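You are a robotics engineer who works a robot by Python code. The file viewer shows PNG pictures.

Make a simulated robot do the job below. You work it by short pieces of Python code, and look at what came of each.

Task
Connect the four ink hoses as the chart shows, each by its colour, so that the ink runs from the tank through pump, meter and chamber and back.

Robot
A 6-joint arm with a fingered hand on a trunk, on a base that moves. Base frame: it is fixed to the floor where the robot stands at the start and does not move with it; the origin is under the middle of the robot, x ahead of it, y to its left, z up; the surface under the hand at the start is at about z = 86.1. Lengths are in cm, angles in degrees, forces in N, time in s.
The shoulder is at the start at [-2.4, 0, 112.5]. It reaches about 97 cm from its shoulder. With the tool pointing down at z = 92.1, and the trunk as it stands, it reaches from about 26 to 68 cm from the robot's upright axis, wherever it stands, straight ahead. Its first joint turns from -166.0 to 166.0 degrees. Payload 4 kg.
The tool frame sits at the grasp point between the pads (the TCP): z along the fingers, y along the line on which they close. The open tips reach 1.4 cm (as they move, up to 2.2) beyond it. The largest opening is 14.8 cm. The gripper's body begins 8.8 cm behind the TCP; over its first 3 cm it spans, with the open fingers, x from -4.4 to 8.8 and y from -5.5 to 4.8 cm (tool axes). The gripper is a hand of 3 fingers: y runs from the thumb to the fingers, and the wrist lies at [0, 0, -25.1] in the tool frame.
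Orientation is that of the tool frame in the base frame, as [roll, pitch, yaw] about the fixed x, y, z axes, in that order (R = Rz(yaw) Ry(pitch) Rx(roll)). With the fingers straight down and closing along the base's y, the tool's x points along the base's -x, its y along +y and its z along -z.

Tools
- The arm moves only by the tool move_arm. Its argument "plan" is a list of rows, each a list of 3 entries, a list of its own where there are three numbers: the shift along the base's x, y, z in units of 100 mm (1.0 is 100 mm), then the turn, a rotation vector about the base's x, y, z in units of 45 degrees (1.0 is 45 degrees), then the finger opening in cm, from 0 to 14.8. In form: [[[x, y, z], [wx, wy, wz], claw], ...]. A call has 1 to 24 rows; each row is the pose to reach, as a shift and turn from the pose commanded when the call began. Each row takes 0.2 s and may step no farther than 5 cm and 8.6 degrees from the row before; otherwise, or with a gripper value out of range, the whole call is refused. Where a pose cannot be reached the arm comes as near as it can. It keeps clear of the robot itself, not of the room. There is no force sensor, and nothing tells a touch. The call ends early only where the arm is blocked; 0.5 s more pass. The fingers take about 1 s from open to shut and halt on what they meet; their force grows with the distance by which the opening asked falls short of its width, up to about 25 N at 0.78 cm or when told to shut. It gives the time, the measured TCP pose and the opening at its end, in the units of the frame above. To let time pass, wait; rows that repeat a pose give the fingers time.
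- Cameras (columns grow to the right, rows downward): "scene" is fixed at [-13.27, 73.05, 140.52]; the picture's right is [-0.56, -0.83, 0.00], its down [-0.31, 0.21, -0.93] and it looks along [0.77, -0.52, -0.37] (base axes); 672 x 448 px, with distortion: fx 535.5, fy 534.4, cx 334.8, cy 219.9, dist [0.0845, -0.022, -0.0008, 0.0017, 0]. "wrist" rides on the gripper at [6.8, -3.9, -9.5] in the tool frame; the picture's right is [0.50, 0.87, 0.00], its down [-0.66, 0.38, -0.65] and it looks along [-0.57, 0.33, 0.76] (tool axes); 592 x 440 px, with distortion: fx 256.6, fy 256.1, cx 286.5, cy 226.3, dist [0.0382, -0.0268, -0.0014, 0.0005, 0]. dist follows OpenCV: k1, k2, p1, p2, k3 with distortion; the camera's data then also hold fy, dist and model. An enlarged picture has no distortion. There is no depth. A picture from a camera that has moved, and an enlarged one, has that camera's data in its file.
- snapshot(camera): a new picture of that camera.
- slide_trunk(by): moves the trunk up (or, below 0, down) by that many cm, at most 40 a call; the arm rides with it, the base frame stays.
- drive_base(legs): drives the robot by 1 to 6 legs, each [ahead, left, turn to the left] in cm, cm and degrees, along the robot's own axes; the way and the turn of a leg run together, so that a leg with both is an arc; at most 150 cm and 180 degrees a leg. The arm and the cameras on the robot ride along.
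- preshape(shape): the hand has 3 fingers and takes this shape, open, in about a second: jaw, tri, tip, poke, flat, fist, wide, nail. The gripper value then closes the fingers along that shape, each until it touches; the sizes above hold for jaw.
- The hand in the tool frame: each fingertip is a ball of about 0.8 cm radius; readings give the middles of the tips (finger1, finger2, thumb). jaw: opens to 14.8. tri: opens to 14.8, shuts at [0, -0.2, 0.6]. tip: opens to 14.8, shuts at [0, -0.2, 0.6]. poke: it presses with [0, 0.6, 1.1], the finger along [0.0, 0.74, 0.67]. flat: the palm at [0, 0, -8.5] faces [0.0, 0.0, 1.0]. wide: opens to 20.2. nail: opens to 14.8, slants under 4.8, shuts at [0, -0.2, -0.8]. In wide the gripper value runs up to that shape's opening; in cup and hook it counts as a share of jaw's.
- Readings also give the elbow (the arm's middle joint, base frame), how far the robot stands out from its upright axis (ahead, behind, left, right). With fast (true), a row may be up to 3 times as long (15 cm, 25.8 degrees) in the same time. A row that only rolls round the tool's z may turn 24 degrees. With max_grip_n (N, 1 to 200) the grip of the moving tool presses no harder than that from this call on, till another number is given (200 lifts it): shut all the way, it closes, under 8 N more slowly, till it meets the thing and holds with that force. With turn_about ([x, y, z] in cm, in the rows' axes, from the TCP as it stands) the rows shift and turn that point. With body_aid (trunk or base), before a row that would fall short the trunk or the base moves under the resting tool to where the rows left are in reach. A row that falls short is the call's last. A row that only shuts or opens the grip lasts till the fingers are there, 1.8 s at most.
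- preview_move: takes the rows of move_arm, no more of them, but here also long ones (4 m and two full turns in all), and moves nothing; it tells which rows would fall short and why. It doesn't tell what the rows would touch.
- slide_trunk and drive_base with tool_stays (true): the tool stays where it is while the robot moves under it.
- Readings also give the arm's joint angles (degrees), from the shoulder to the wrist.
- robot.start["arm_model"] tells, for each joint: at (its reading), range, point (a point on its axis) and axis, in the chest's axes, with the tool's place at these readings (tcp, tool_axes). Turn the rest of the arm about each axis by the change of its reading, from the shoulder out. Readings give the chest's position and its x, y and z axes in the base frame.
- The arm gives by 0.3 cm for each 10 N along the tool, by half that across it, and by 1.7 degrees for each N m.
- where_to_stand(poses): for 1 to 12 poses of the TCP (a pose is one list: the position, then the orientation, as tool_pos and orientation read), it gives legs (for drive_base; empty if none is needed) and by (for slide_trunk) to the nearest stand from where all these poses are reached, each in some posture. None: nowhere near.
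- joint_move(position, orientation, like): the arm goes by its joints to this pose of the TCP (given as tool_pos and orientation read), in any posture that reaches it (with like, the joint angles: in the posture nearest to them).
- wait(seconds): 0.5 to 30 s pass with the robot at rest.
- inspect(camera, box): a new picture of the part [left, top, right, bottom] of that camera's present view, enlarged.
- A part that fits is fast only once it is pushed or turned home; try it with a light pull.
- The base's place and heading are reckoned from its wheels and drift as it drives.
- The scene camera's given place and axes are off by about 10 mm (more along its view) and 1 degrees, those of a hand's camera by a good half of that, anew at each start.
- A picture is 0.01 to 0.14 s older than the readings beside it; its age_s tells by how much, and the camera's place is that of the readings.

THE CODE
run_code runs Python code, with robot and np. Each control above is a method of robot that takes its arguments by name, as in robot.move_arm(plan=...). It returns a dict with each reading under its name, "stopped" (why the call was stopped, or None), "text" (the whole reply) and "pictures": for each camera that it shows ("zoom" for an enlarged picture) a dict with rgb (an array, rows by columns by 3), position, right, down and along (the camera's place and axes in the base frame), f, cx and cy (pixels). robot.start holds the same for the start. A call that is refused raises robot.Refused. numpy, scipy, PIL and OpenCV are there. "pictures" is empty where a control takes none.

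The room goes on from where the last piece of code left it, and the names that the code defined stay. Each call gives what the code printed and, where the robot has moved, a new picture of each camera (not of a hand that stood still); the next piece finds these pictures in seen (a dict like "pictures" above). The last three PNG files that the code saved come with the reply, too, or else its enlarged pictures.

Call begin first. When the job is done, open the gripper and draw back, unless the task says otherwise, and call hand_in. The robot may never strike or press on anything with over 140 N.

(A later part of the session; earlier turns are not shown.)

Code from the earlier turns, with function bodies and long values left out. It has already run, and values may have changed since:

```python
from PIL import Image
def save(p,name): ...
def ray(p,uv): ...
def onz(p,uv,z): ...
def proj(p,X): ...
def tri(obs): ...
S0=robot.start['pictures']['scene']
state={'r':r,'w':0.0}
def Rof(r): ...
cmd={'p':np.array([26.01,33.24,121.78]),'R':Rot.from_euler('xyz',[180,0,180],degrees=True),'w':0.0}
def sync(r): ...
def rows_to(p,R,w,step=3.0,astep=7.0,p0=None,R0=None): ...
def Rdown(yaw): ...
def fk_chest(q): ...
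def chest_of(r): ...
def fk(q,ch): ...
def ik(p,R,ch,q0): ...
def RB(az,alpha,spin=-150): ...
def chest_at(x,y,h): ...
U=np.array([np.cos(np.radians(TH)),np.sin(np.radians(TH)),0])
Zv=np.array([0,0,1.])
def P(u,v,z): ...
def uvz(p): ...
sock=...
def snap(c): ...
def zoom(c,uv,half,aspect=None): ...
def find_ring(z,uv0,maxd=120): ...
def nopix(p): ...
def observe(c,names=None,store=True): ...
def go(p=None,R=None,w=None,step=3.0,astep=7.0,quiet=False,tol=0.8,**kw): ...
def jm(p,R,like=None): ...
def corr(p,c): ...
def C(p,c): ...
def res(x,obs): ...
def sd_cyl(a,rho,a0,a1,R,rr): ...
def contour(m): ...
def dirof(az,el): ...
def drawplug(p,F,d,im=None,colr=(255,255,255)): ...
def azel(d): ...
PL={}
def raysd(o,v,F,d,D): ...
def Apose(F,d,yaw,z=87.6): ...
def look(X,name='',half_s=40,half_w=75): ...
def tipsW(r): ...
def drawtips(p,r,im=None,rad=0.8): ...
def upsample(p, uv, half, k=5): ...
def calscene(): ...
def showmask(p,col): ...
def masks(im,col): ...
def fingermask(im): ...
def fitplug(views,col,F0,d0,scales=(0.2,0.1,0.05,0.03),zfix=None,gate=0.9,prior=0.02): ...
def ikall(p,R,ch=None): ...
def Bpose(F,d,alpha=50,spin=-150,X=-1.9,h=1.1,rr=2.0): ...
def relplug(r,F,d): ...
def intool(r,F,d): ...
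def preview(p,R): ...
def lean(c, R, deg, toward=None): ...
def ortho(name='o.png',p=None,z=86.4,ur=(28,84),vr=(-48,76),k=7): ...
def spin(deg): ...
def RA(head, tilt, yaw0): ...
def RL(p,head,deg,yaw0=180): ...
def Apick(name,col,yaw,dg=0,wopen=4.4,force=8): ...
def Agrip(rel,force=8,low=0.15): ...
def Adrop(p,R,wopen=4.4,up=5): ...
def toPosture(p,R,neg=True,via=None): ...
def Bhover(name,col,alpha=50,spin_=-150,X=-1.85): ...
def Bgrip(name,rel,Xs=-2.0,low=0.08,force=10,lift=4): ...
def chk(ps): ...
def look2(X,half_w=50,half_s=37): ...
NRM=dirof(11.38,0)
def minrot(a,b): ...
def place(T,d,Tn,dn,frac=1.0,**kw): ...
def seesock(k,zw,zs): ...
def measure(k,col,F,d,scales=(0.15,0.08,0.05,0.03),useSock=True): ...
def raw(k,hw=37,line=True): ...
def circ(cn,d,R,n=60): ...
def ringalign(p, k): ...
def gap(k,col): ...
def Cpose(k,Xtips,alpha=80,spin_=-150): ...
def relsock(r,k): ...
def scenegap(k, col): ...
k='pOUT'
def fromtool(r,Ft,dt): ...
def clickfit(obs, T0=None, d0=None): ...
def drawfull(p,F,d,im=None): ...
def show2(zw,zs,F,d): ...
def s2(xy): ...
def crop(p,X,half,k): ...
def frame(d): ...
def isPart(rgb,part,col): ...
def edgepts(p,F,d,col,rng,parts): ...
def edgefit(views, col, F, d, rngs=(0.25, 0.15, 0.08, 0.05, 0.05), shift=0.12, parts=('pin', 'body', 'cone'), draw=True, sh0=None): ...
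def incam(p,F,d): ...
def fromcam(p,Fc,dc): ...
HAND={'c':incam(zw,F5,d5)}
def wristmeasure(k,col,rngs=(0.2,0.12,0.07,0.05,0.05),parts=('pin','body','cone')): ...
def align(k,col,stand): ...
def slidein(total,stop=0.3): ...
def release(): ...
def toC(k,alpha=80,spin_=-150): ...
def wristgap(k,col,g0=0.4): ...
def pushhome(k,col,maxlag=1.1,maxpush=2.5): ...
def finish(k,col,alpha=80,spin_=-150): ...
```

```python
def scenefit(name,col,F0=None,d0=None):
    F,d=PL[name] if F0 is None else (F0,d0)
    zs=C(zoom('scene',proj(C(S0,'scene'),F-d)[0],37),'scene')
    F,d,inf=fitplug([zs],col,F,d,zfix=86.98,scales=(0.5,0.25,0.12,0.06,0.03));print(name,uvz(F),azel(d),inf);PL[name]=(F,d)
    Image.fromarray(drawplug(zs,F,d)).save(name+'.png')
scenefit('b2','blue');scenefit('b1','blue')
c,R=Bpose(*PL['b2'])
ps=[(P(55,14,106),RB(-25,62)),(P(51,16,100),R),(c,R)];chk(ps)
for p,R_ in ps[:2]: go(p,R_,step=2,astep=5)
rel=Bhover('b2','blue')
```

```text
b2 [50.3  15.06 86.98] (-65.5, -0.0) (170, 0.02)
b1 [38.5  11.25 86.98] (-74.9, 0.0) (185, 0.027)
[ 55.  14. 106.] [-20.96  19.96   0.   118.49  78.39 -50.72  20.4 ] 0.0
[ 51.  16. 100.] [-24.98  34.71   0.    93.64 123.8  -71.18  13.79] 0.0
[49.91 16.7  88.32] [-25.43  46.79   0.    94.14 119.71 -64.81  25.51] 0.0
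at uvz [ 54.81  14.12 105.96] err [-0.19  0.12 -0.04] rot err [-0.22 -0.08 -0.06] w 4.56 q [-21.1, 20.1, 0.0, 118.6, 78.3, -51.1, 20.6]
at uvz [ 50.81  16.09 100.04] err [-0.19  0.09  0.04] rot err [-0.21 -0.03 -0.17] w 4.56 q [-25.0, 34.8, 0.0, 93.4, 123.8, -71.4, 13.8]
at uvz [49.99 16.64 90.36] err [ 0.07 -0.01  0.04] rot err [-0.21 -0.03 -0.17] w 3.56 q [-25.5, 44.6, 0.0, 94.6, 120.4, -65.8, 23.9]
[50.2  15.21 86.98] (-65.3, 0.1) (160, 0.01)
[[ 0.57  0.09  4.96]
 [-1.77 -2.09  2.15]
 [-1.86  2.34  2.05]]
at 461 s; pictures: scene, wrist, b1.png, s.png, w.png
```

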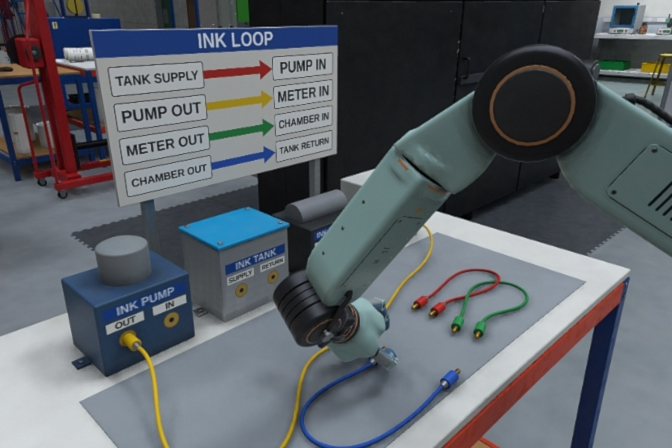

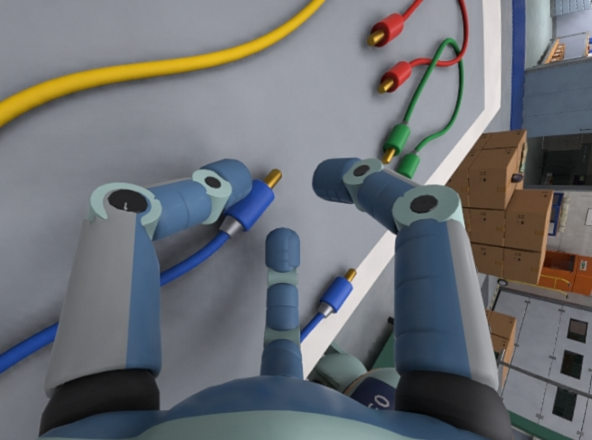

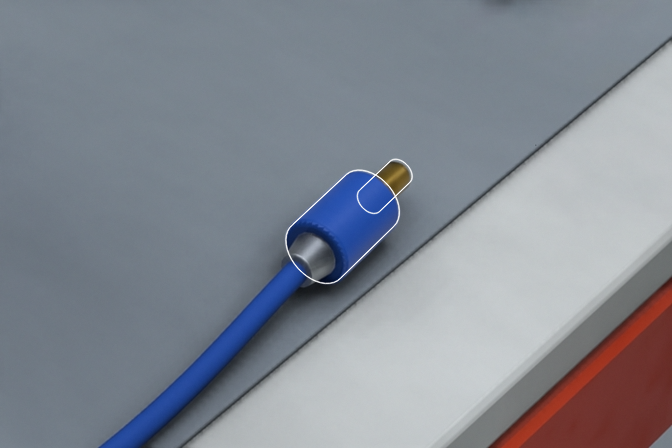

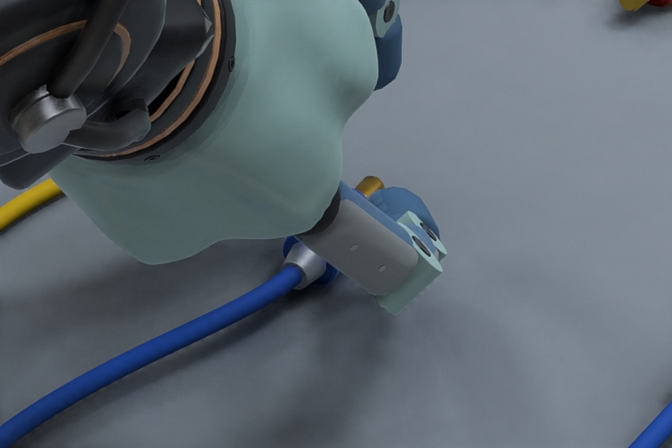

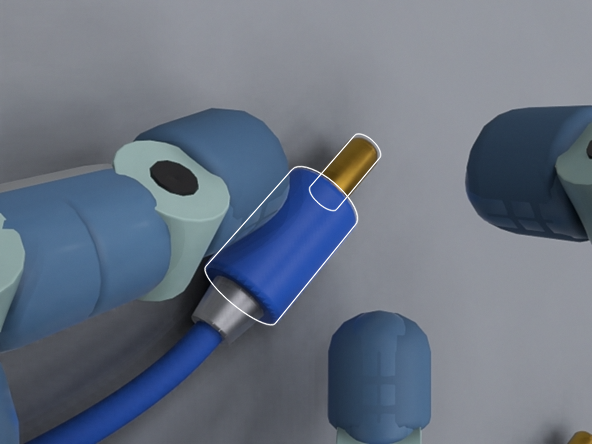

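```python
HAND0=HAND['c']
r=Bgrip('b2',rel,Xs=-1.95,low=0.05,force=9)
assert r['width']>1.4
k='tRET'
ps=[(P(58,17,95),RB(-35,60)),(P(65,17,95),RB(-5,60)),(P(69,16.2,92.7),RB(11.4,56))];chk(ps)
for p,R_ in ps: r=go(p,R_,step=1.3,astep=4);print(r['fingertips'])
zw,zs=look2(cmd['p']+U*1.0,half_w=50);F,d=fromcam(zw,*HAND0);show2(zw,zs,F,d)
```

```text
at uvz [49.9  16.92 88.35] err [0.13 0.17 0.08] rot err [-0.08 -0.36 -0.  ] w 3.56 q [-25.6, 46.7, 0.0, 94.4, 119.5, -64.8, 26.0]
[[ 0.26  0.07  2.92]
 [-2.06 -2.09  0.1 ]
 [-2.11  2.26  0.09]]
at uvz [49.8  16.71 88.15] err [ 0.03 -0.04  0.08] rot err [-0.09 -0.11 -0.04] w 2.43 q [-25.5, 47.0, 0.0, 94.4, 119.5, -64.7, 26.0]
2.46 [[-0.43 -0.1   2.05]
 [-1.71 -1.66  0.18]
 [-1.7   1.43  0.2 ]]
2.46 [[1.18, 0.74, 0.29], [-1.56, 0.97, 0.51], [0.0, -1.7, 0.5]]
[58. 17. 95.] [-24.02  39.77   0.   102.91  87.94 -56.93  24.21] 0.0
[65. 17. 95.] [-13.07  37.63   0.   107.05  44.23 -38.17  36.32] 0.0
[69.  16.2 92.7] [ -4.59  41.14   0.   100.24   8.46 -25.17  54.03] 0.0
at uvz [58.07 17.01 94.96] err [ 0.07  0.01 -0.04] rot err [0.18 0.2  0.01] w 2.37 q [-24.0, 39.8, 0.0, 102.8, 88.2, -56.8, 24.1]
[[1.05, 0.64, 0.31], [-1.63, 0.79, 0.49], [0.0, -1.7, 0.5]]
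at uvz [65.03 16.95 94.97] err [ 0.03 -0.05 -0.03] rot err [-0.27  0.05 -0.04] w 2.37 q [-13.2, 37.6, 0.0, 107.0, 44.8, -38.2, 35.7]
[[1.05, 0.64, 0.31], [-1.63, 0.79, 0.49], [0.0, -1.7, 0.5]]
at uvz [68.94 16.17 92.71] err [-0.06 -0.03  0.01] rot err [-0.21  0.05 -0.22] w 2.33 q [-4.7, 41.2, 0.0, 100.2, 9.2, -25.2, 53.3]
[[1.05, 0.64, 0.31], [-1.46, 0.8, 0.49], [0.0, -1.7, 0.5]]
at 472 s; pictures: scene, wrist, w.png, s.png
```

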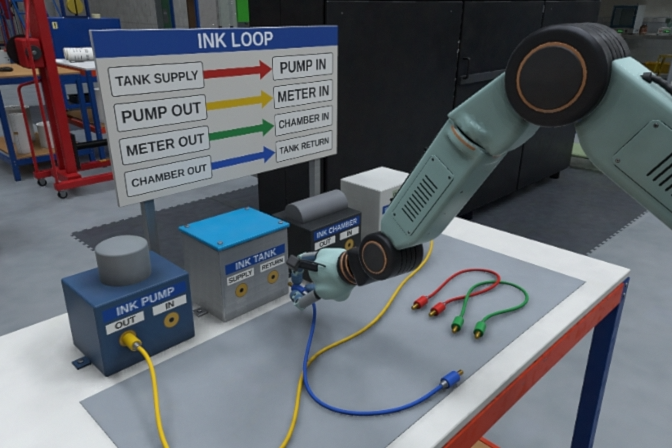

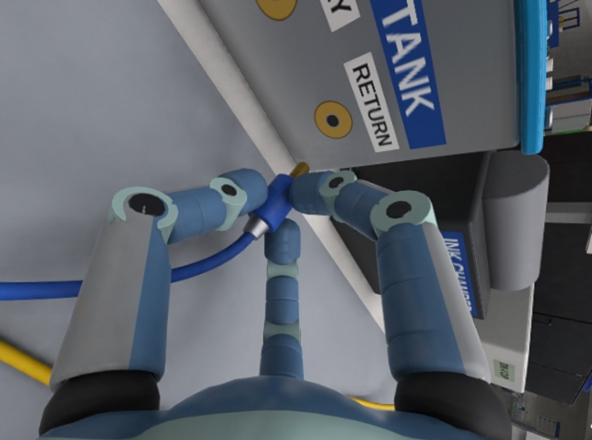

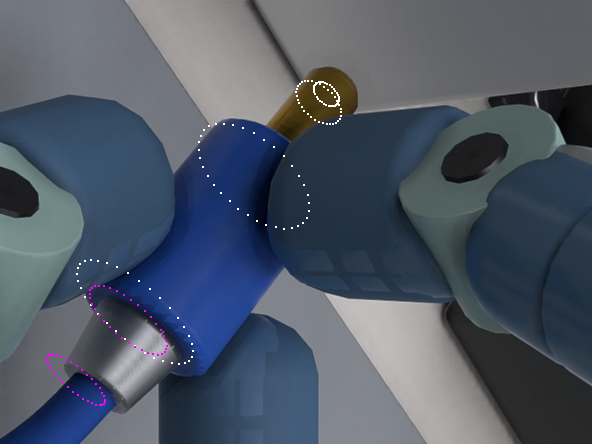

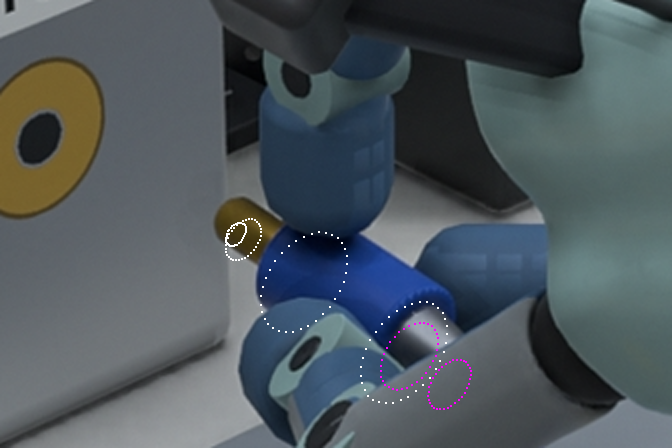

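```python
F5,d5=clickfit([(zw,(339,82),(92,390)),(zs,s2((230,215)),None)],F+1.61*d,d)
F5,d5=edgefit([zw,zs],'blue',F5,d5,rngs=(0.2,0.12,0.08,0.05,0.05));print(intool(r,F5,d5))
Image.open('g.png').save('g0.png')
HAND['c']=incam(zw,F5,d5)
align(k,'blue',2.6);T,d,S=wristmeasure(k,'blue')
```

```text
click [72.32 16.5  92.12] (9.8, 3.3) [-0.    0.01  0.   -0.   -0.01 -0.  ]
edgefit F [70.82 16.42 91.85] (11.8, 5.9) n [95, 77] shift [0.03 0.04] sd deg [0.46 0.26] rms 0.009
(array([ 0.42, -0.04,  2.04]), array([0.56, 0.31, 0.77]))
edgefit F [70.77 16.45 91.91] (11.5, 5.8) n [92] shift [] sd deg [0.72 0.33] rms 0.008
  moved in hand [ 0.    0.   -0.02] 0.3
  sock off [-0.05  0.02 -0.09]
  tip-sock [-5.07  0.27  0.73] (11.5, 5.8)
at uvz [71.53 16.02 92.28] err [-0.02  0.06 -0.03] rot err [ 0.08  0.2  -0.01] w 2.33 q [-4.1, 43.3, 0.0, 90.9, 15.5, -12.1, 46.9]
edgefit F [73.31 16.17 91.25] (11.4, 0.1) n [88] shift [] sd deg [0.74 0.34] rms 0.007
  moved in hand [ 0.01 -0.    0.  ] 0.3
  sock off [-0.05 -0.   -0.05]
  tip-sock [-2.53  0.   -0.13] (11.4, 0.1)
at 475 s; pictures: scene, wrist, g0.png, g.png
```

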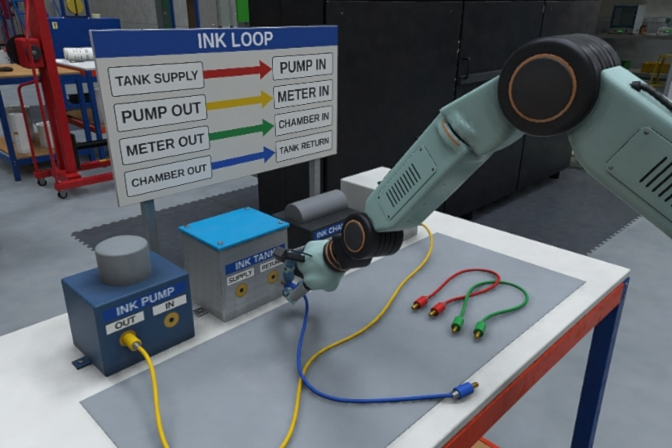

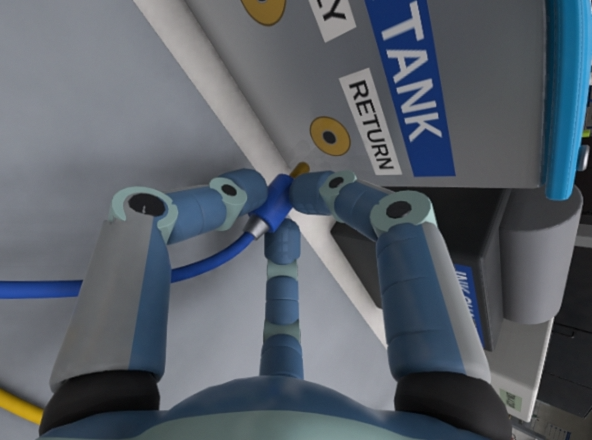

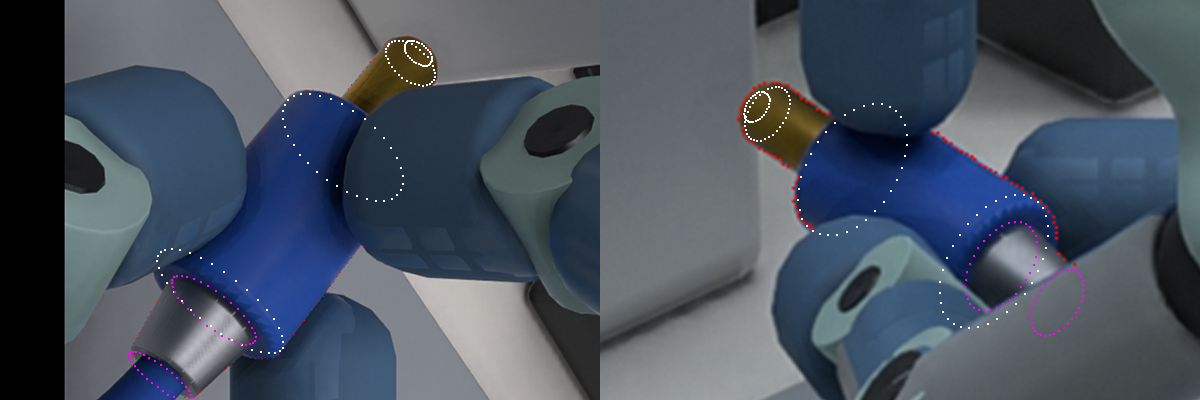

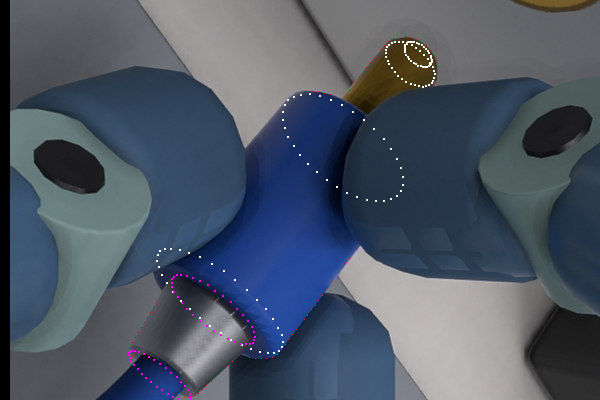

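```python
Sc=C(snap('scene'),'scene');g=onz(Sc,[(471,388),(455,393)],86.98);d_=g[0]-g[1];d_/=np.linalg.norm(d_)
scenefit('b1','blue',g[0],d_);robot.wait(seconds=2);scenefit('b1','blue');ortho()
```

```text
b1 [35.18 12.   86.98] (-91.8, 0.1) (182, 0.02)
b1 [35.18 12.01 86.98] (-91.8, 0.1) (186, 0.021)
at 477 s; pictures: scene, wrist, b1.png, o.png
```

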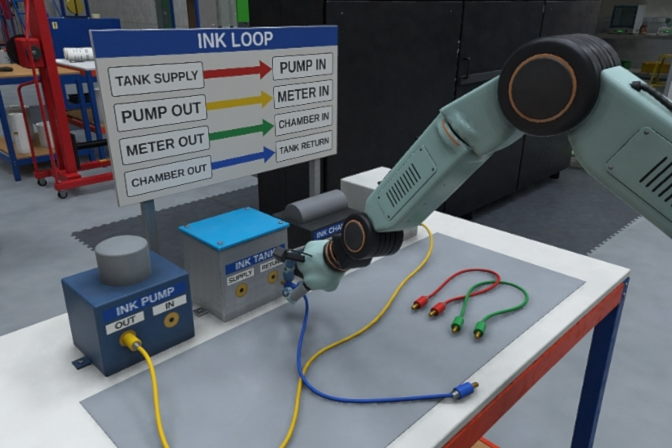

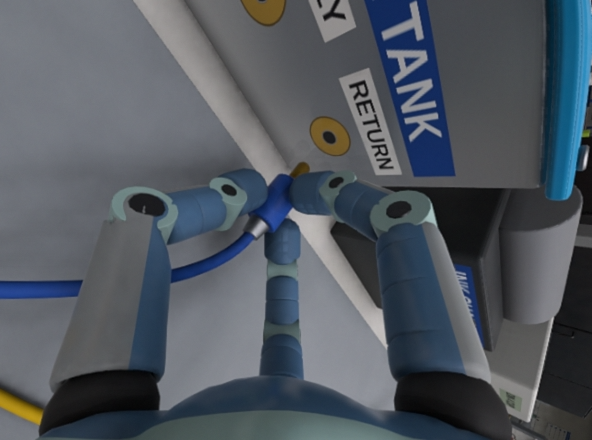

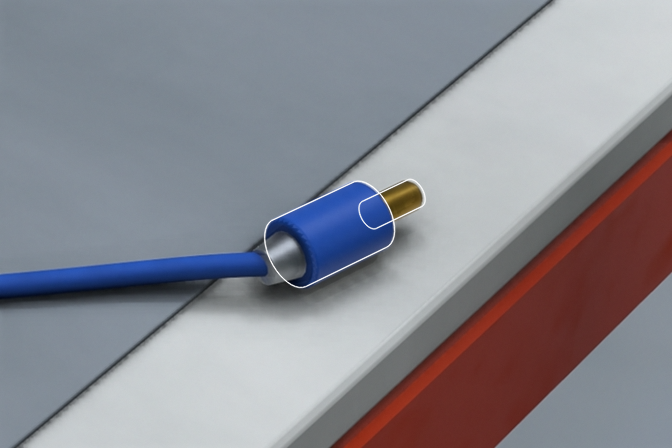

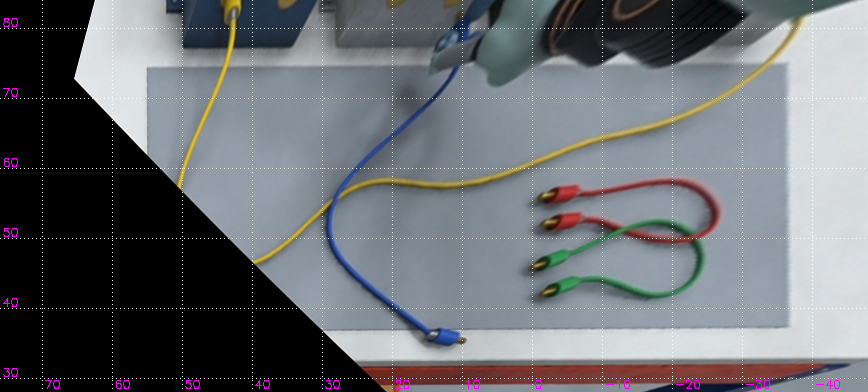

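```python
T,d,S=wristmeasure(k,'blue')
place(T,d,S-NRM*0.35,NRM,step=0.4);robot.wait(seconds=0.5);scenefit('b1','blue');raw(k)
```

```text
edgefit F [73.31 16.18 91.25] (11.4, 0.1) n [86] shift [] sd deg [0.73 0.34] rms 0.007
  moved in hand [-0.    0.   -0.01] 0.0
  sock off [-0.05 -0.01 -0.06]
  tip-sock [-2.53  0.01 -0.12] (11.4, 0.1)
at uvz [73.73 16.01 92.46] err [-0.    0.04  0.02] rot err [ 0.02  0.18 -0.06] w 2.31 q [-4.0, 45.6, 0.0, 85.3, 20.5, -8.9, 41.6]
b1 [35.22 12.   86.98] (-91.8, 0.1) (173, 0.018)
at 479 s; pictures: scene, wrist, b1.png, w.png, s.png
```

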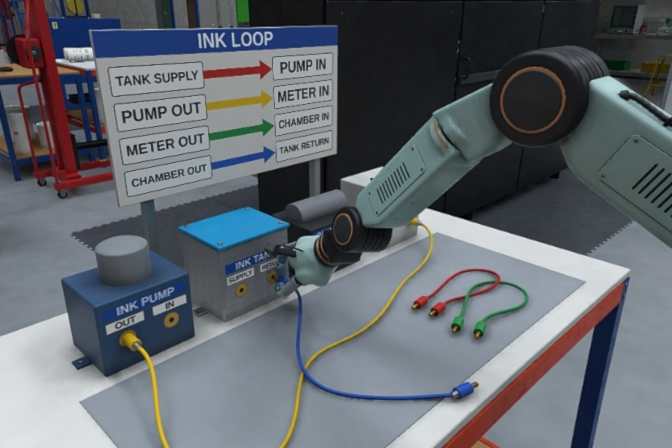

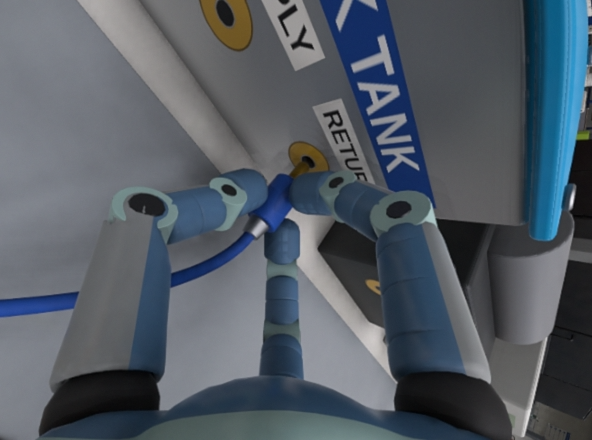

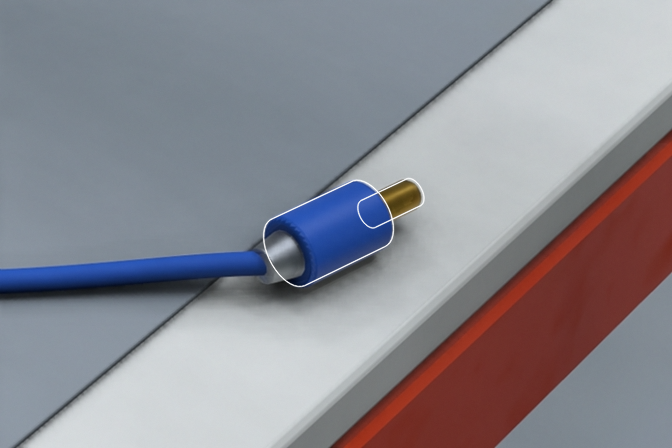

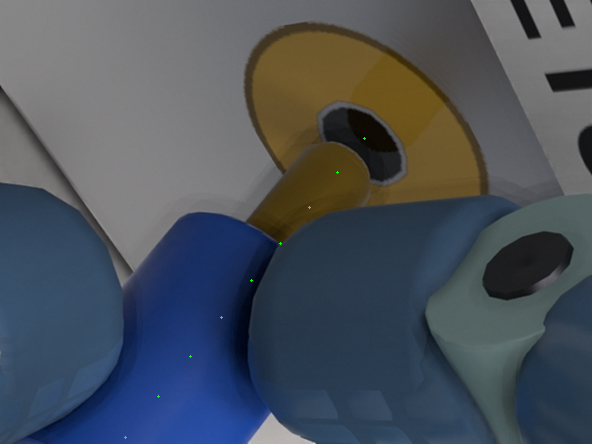

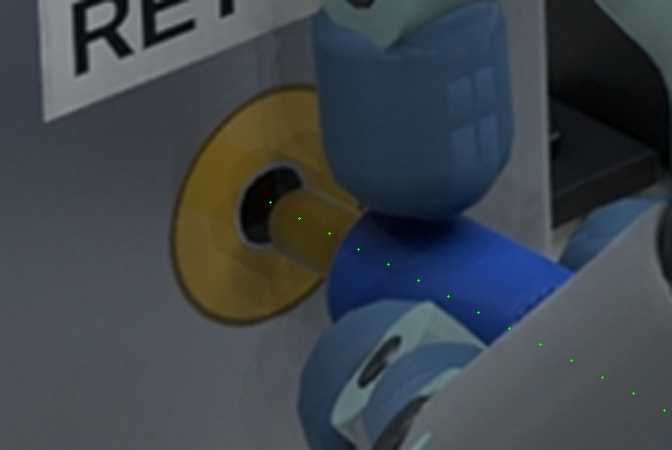

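```python
slidein(1.55);raw(k);Image.open('w.png').save('w0.png')
release();toC(k);raw(k,hw=60,line=False);print(scenegap(k,'blue'))
```

```text
at uvz [74.54 16.   92.5 ] err [0.01 0.03 0.06] rot err [-0.1   0.08 -0.1 ] w 2.32 q [-4.0, 46.6, 0.0, 83.1, 23.3, -7.8, 38.7]
at uvz [74.67 16.04 92.43] err [-0.11  0.06 -0.01] rot err [0.07 0.23 0.  ] w 2.17 q [-4.0, 46.7, 0.0, 82.6, 24.5, -7.5, 37.6]
at uvz [74.91 16.02 92.43] err [-0.12  0.05 -0.01] rot err [0.07 0.23 0.1 ] w 2.17 q [-3.9, 47.0, 0.0, 82.0, 25.0, -7.1, 37.0]
at uvz [75.19 16.07 92.42] err [-0.1   0.09 -0.02] rot err [0.07 0.23 0.  ] w 2.17 q [-3.9, 47.3, 0.0, 81.3, 26.1, -6.7, 35.9]
pushed 1.55 lag 0.0954881658063374 [[0.78, 0.44, 0.19], [-1.47, 0.78, 0.56], [-0.02, -1.68, 0.54]]
at uvz [72.09 16.06 93.09] err [0.01 0.11 0.05] rot err [-0.04  0.13 -0.13] w 4.03 q [-4.1, 43.0, 0.0, 89.7, 17.2, -10.7, 45.0]
[72.52 16.17 91.52] [ -4.49  54.72   0.    95.76   4.57 -58.15  57.67] 0.0
at uvz [72.44 16.26 91.53] err [-0.08  0.08  0.01] rot err [ 0.29  0.01 -0.09] w 4.04 q [-4.5, 54.8, 0.0, 95.7, 4.8, -58.1, 57.8]
[[-3.96  0.04  2.78]
 [-4.65 -2.39 -1.4 ]
 [-4.75  2.44 -1.37]]
(np.float64(0.68), 92.0)
at 490 s; pictures: scene, wrist, w0.png, w.png, s.png
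```

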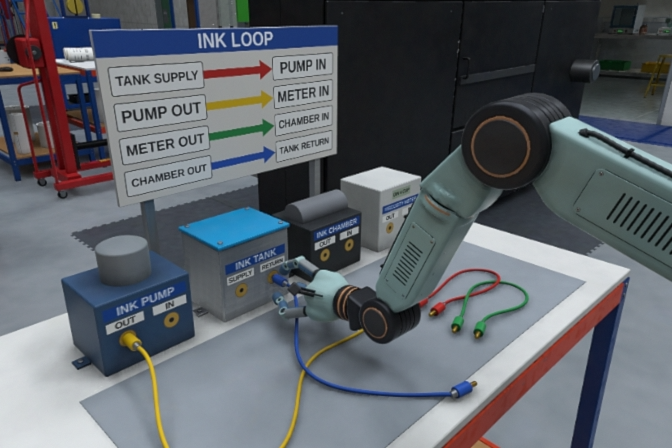

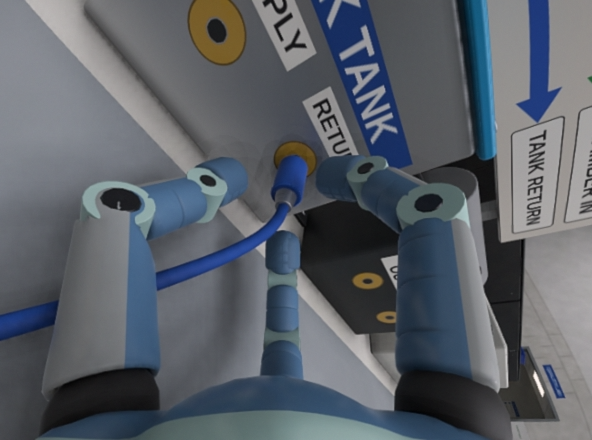

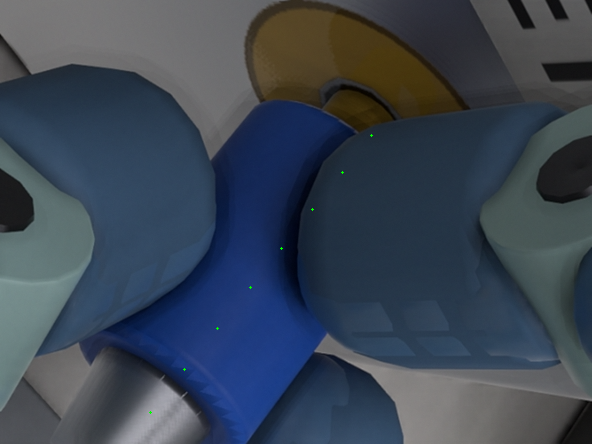

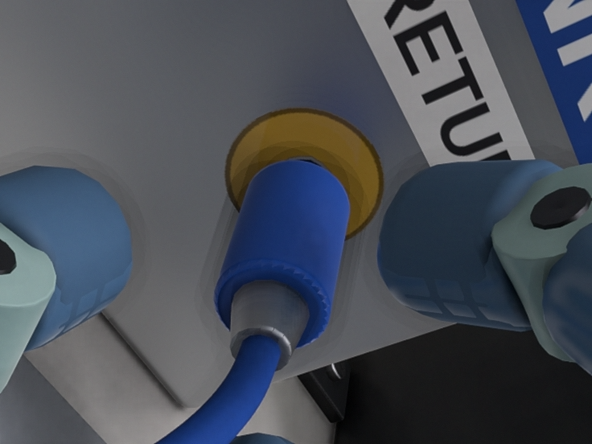

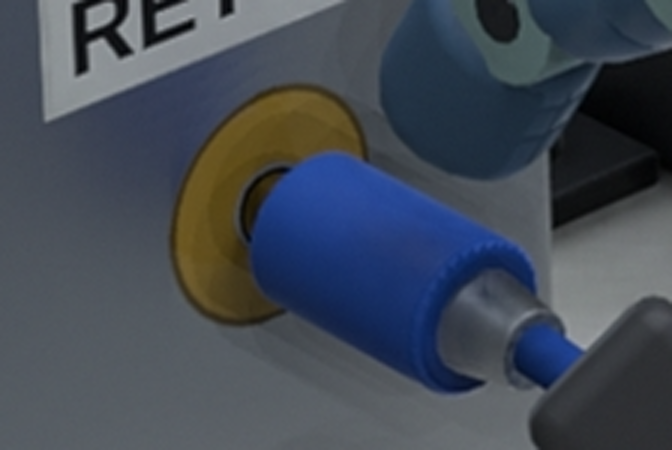

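```python
go(cmd['p']-NRM*0.1,quiet=True)
pushhome(k,'blue',maxlag=1.0)
```

```text
0.01 [[-4.49 -0.13  1.04]
 [-4.62 -0.94 -0.57]
 [-4.63  0.67 -0.48]]
0.3 err [-0.31 -0.06  0.05] tips [-4.43 -4.56 -4.58] 0.01 (np.float64(0.64), 97.0)
0.6 err [-0.54  0.04  0.12] tips [-4.44 -4.5  -4.51] 0.01 (np.float64(0.48), 87.0)
0.9 err [-0.49  0.2  -0.05] tips [-3.96 -4.15 -4.16] 0.01 (np.float64(0.38), 80.0)
1.2 err [-0.52  0.12  0.02] tips [-3.69 -3.88 -3.89] 0.01 (np.float64(0.04), 77.0)
1.4 err [-0.7   0.11  0.03] tips [-3.67 -3.86 -3.87] 0.01 (np.float64(-0.0), 82.0)
1.6 err [-0.87  0.1   0.03] tips [-3.64 -3.83 -3.84] 0.01 (np.float64(-0.0), 76.0)
1.8 err [-1.03  0.09  0.09] tips [-3.6  -3.8  -3.82] 0.01 (np.float64(-0.0), 78.0)
at 498 s; pictures: scene, wrist, w.png, s.png
```

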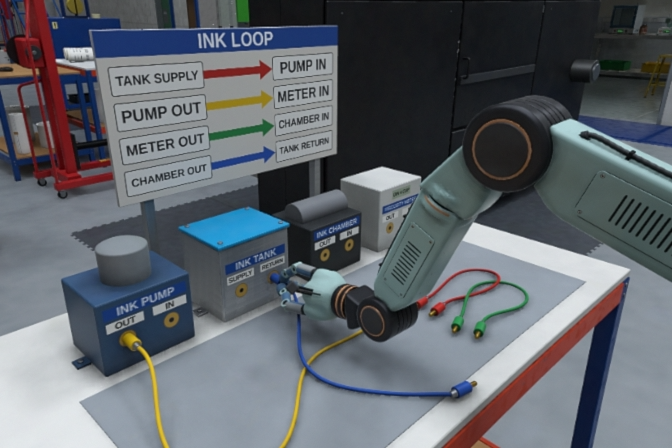

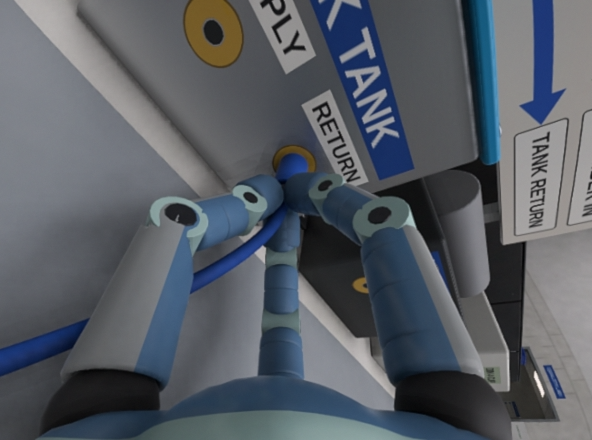

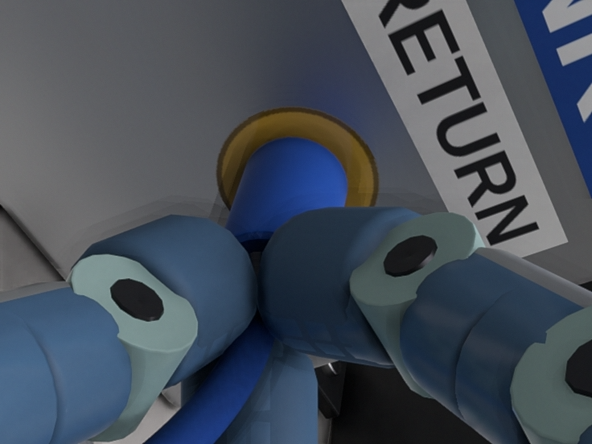

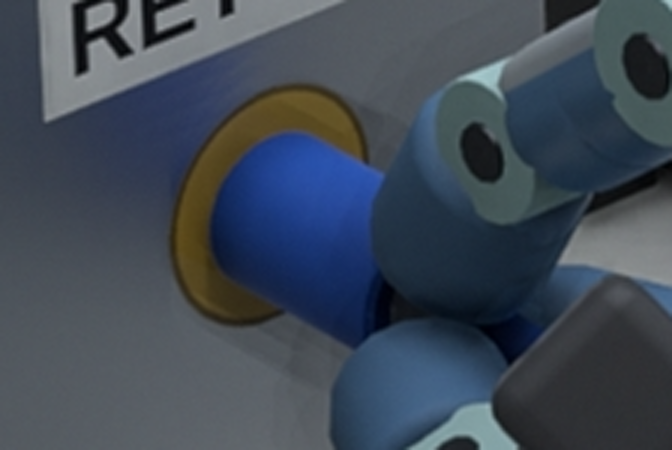

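```python
finish(k,'blue')
go(P(58,0,110),RB(0,68));scenefit('b1','blue');ortho()
c,R=Bpose(*PL['b1']);print(ikall(c,R))
```

```text
gap (np.float64(-0.02), 77.0)
grip 1.2 -1.925543412938912
pull: tips moved -0.1441638489834427
gap (np.float64(-0.02), 75.0)
at uvz [ 70.1   16.2  102.59] err [0.18 0.05 0.07] rot err [ 0.18 -0.01 -0.38] w 4.51 q [-4.9, 38.3, 0.0, 106.7, 5.5, -52.7, 57.0]
at uvz [ 58.05   0.01 110.  ] err [0.05 0.01 0.  ] rot err [-0.26 -0.11  0.02] w 4.52 q [11.3, 13.7, 0.0, 125.4, -1.6, -34.7, 62.4]
b1 [35.45 11.95 86.98] (-91.9, 0.0) (187, 0.022)
[array([ -24.86,   41.18,    0.  ,  108.09,  -43.84,   68.37, -138.19]), array([-24.84,  41.18,   0.  , 108.07, 136.15, -68.37,  41.79])]
at 511 s; pictures: scene, wrist, s.png, b1.png, o.png
```

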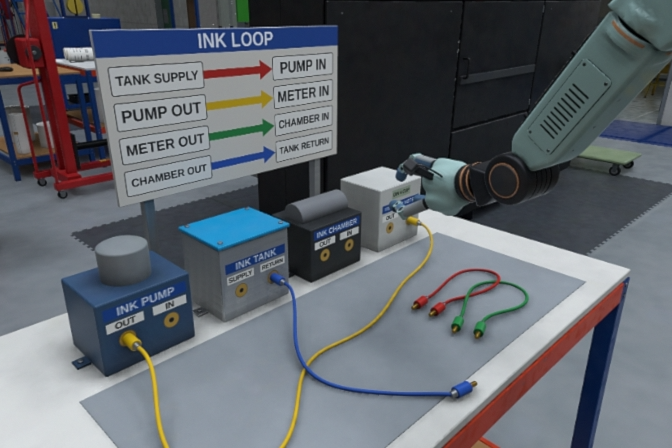

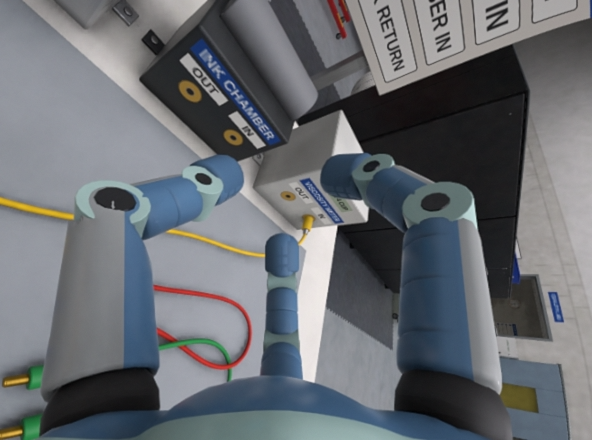

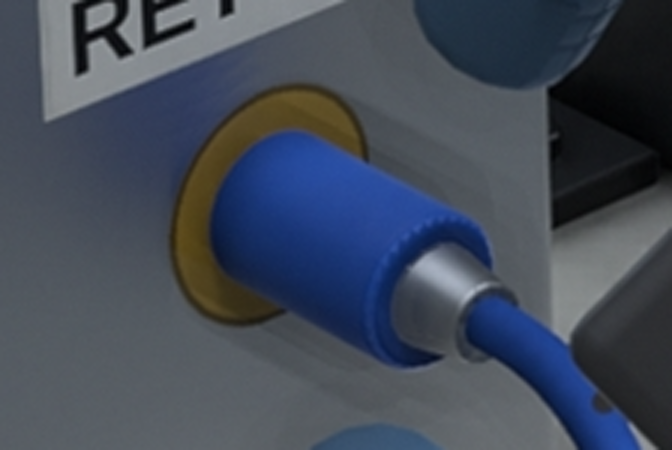

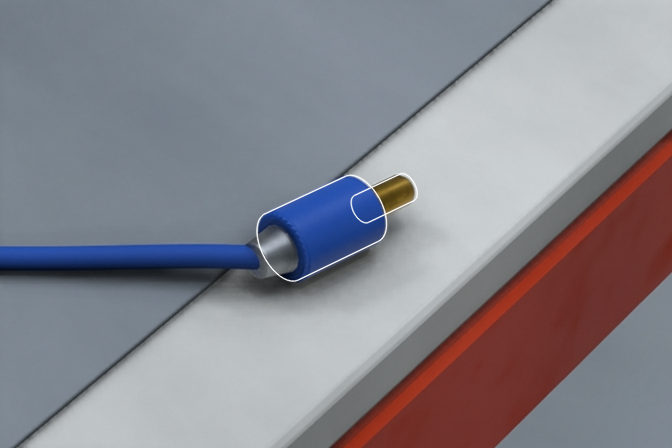

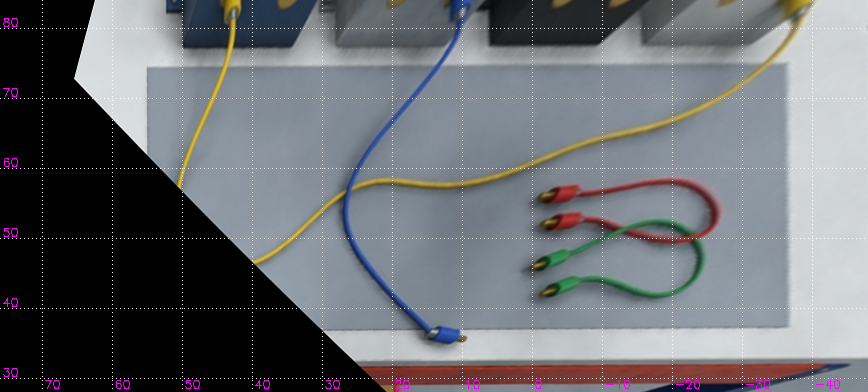

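```python
c,R=Bpose(*PL['b1'])
ps=[(P(50,8,108),RB(-45,60)),(P(38,13,101),R),(c,R)];chk(ps)
for p,R_ in ps[:2]: go(p,R_,step=2,astep=5)
rel=Bhover('b1','blue')
```

```text
[ 50.   8. 108.] [-19.5   16.79   0.   116.97  97.87 -60.04  14.53] 0.0
[ 38.  13. 101.] [-23.98  27.55   0.   105.2  138.76 -80.22  29.8 ] 0.0
[35.82 13.58 88.32] [-24.84  41.18   0.   108.07 136.15 -68.37  41.79] 0.0
at uvz [ 50.01   8.09 108.04] err [0.01 0.09 0.04] rot err [-0.33  0.03  0.21] w 4.52 q [-19.6, 17.2, 0.0, 117.0, 97.5, -60.2, 14.8]
at uvz [ 38.14  13.15 101.11] err [0.14 0.15 0.11] rot err [ 0.1   0.15 -0.  ] w 4.52 q [-24.0, 28.0, 0.0, 104.7, 138.8, -80.3, 29.7]
at uvz [35.83 13.63 90.27] err [ 0.02  0.1  -0.05] rot err [-0.1  0.3 -0.1] w 3.72 q [-24.9, 39.0, 0.0, 108.2, 136.9, -69.9, 40.1]
[35.48 11.97 86.98] (-91.2, 0.1) (154, 0.012)
[[ 0.53  0.06  4.88]
 [-2.04 -2.16  1.96]
 [-2.01  2.3   1.93]]
at 518 s; pictures: scene, wrist, s.png, w.png
```

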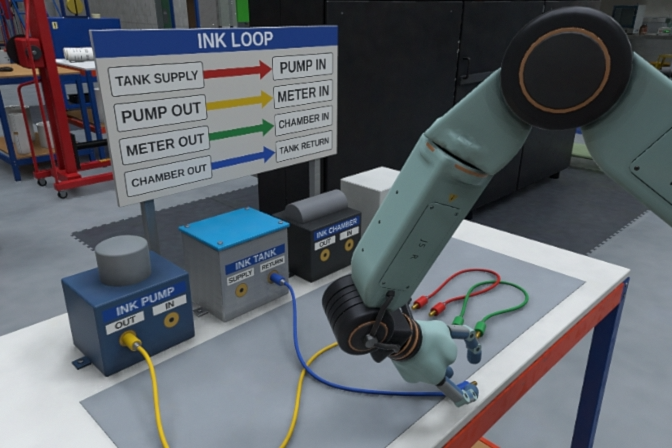

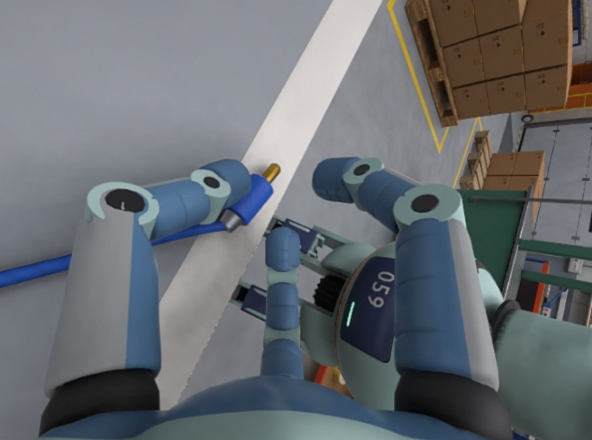

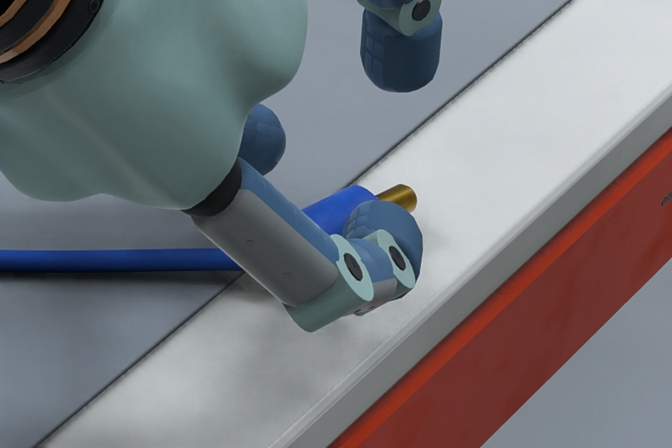

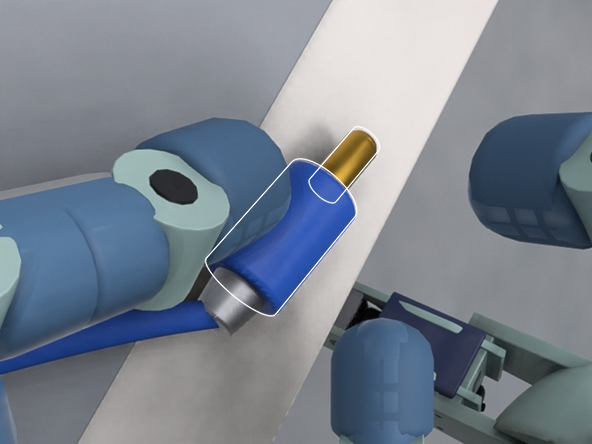

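```python
r=Bgrip('b1',rel,Xs=-1.95,low=0.05,force=9)
assert r['width']>1.4
k='cOUT'
ps=[(P(43,10,95),RB(-65,58)),(P(55,6,96),RB(-30,60)),(P(64,3,95),RB(0,60)),(P(69,1.8,92.7),RB(11.4,56))];chk(ps)
for p,R_ in ps: r=go(p,R_,step=1.3,astep=4);print(r['fingertips'])
zw,zs=look2(cmd['p']+U*1.0,half_w=50);F,d=fromcam(zw,*HAND['c']);show2(zw,zs,F,d)
```

```text
at uvz [35.8  13.47 88.44] err [ 0.07 -0.01  0.01] rot err [-0.02  0.17 -0.07] w 3.75 q [-24.7, 41.3, 0.0, 107.9, 136.2, -68.4, 41.6]
[[ 0.67  0.03  3.05]
 [-1.9  -2.17  0.11]
 [-1.96  2.27  0.19]]
at uvz [35.71 13.62 88.26] err [-0.01  0.14  0.03] rot err [0.14 0.08 0.06] w 1.71 q [-24.7, 41.6, 0.0, 107.9, 136.1, -68.2, 41.8]
1.39 [[-0.49 -0.12  1.43]
 [-1.71 -1.75  0.05]
 [-1.72  1.4   0.24]]
1.39 [[0.41, 0.25, 0.46], [-1.52, 0.87, 0.55], [0.0, -1.41, 0.45]]
Traceback (most recent call last):
  File "code95", line 3, in <module>
    assert r['width']>1.4
           ^^^^^^^^^^^^^^
AssertionError
at 525 s; pictures: scene, wrist
```

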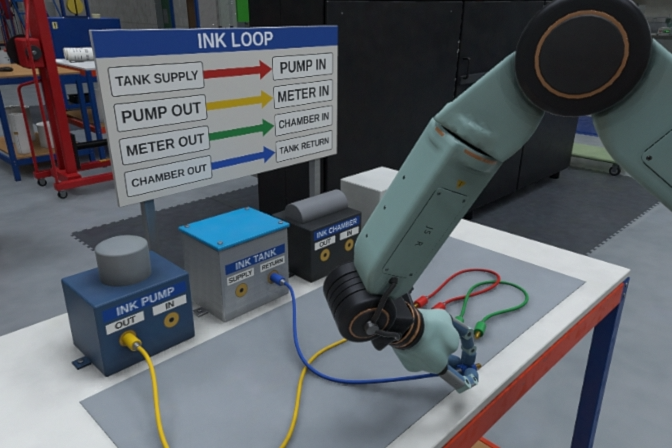

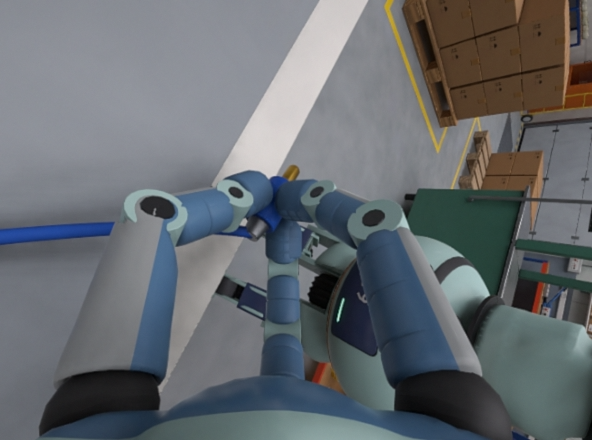

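```python
k='cOUT'
ps=[(P(43,10,94),RB(-70,56)),(P(55,6,96),RB(-30,60)),(P(64,3,95),RB(0,60)),(P(69,1.8,92.7),RB(11.4,56))];chk(ps)
for p,R_ in ps:
    r=go(p,R_,step=1.3,astep=4);print(r['fingertips']);assert r['width']>0.9
zw,zs=look2(cmd['p']+U*1.0,half_w=50);F,d=fromcam(zw,*HAND['c']);show2(zw,zs,F,d)
```

```text
[43. 10. 94.] [-23.29  35.55   0.   111.22 116.02 -67.96  33.21] 0.0
[55.  6. 96.] [-11.16  31.13   0.   119.62  65.38 -49.72  36.31] 0.0
[64.  3. 95.] [  5.92  35.15   0.   112.28   6.72 -35.05  57.62] 0.0
[69.   1.8 92.7] [ 11.19  41.8    0.    98.39 -25.17 -25.45  77.61] 0.0
at uvz [42.93 10.14 93.84] err [-0.07  0.14 -0.16] rot err [ 0.08 -0.07 -0.21] w 1.3 q [-23.2, 36.0, 0.0, 110.8, 116.1, -67.9, 33.4]
[[0.36, 0.15, 0.54], [-1.52, 0.87, 0.55], [0.0, -1.41, 0.45]]
at uvz [55.03  6.14 96.03] err [0.03 0.14 0.03] rot err [ 0.13  0.01 -0.06] w 1.29 q [-11.2, 31.5, 0.0, 119.3, 65.2, -49.6, 36.6]
[[0.28, 0.21, 0.56], [-1.52, 0.87, 0.55], [0.0, -1.41, 0.45]]
at uvz [64.01  2.89 95.1 ] err [ 0.01 -0.11  0.1 ] rot err [-0.11  0.03 -0.19] w 1.27 q [5.9, 35.6, 0.0, 111.9, 6.9, -35.1, 57.4]
[[0.24, 0.17, 0.39], [-1.52, 0.87, 0.55], [0.0, -1.41, 0.45]]
at uvz [69.02  1.93 92.59] err [ 0.02  0.13 -0.11] rot err [ 0.08 -0.22 -0.22] w 1.2 q [11.1, 42.2, 0.0, 98.4, -24.3, -25.9, 76.9]
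[[0.2, 0.03, 0.4], [-1.47, 0.98, 0.49], [0.0, -1.41, 0.45]]
at 532 s; pictures: scene, wrist, w.png, s.png
```

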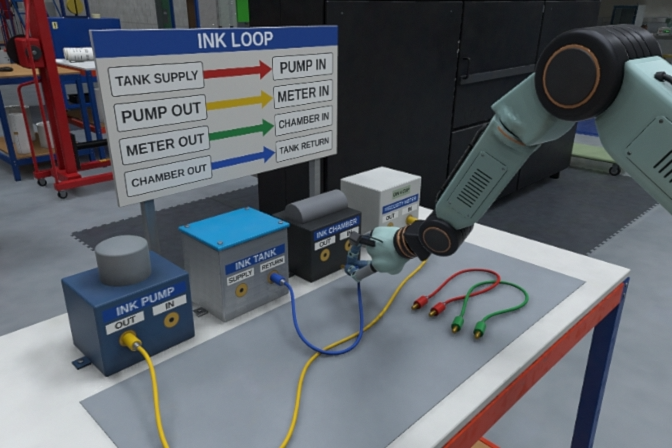

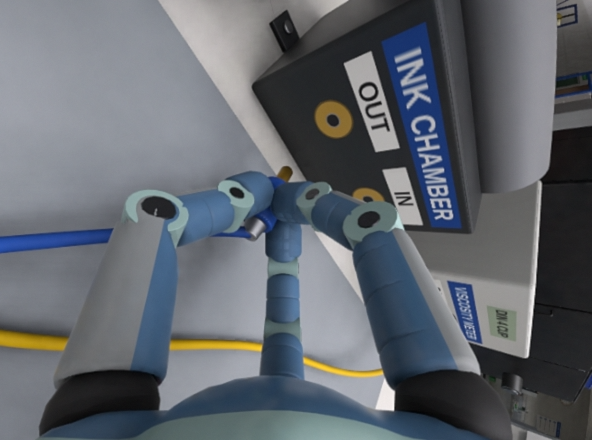

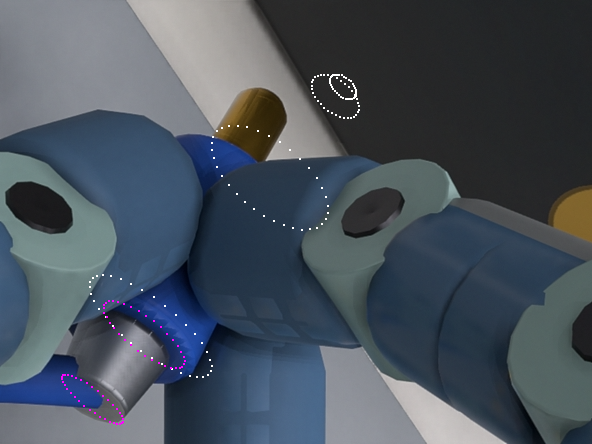

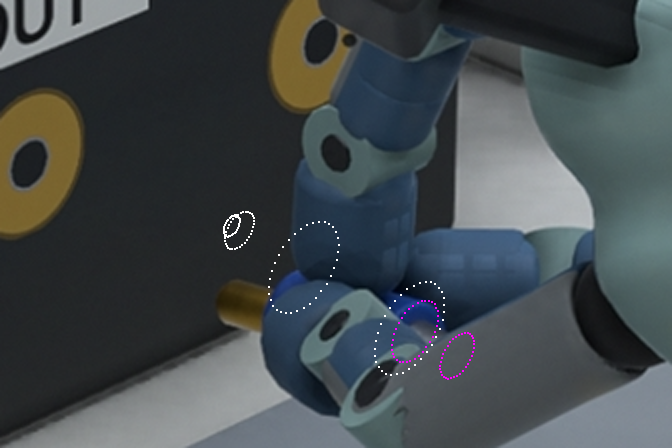

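```python
F5,d5=clickfit([(zw,(264,101),(93,402)),(zs,s2((224,298)),None)],F+1.61*d,d)
F5,d5=edgefit([zw,zs],'blue',F5,d5,rngs=(0.15,0.1,0.08,0.05,0.05));print(intool(r,F5,d5))
Image.open('g.png').save('g0.png')
HAND['c']=incam(zw,F5,d5)
align(k,'blue',2.6);T,d,S=wristmeasure(k,'blue')
```

```text
click [72.58  1.85 90.51] (13.7, -5.7) [ 0.03 -0.05 -0.    0.    0.05  0.03]
edgefit F [70.91  1.79 90.72] (11.9, -7.1) n [76, 56] shift [0.09 0.03] sd deg [0.39 0.3 ] rms 0.011
(array([-0.51, -0.13,  2.61]), array([0.39, 0.21, 0.89]))
edgefit F [70.89  1.82 90.75] (11.9, -7.1) n [75] shift [] sd deg [0.69 0.41] rms 0.009
  moved in hand [ 0.   -0.   -0.02] 0.1
  sock off [-0.06 -0.08 -0.04]
  tip-sock [-5.05  0.14 -0.83] (11.9, -7.1)
at uvz [71.28  1.88 93.18] err [0.07 0.17 0.1 ] rot err [-0.09  0.08 -0.29] w 0.69 q [10.7, 45.4, 0.0, 96.0, -18.7, -33.2, 72.3]
edgefit F [73.48  2.31 91.23] (23.2, -4.5) n [7] shift [] sd deg [8.28 5.94] rms 0.013
  moved in hand [-0.4  -0.34 -0.17] 12.4
  sock off [-0.02 -0.03 -0.01]
  tip-sock [-2.52  0.88 -0.31] (23.2, -4.5)
at 535 s; pictures: scene, wrist, g0.png, g.png
```

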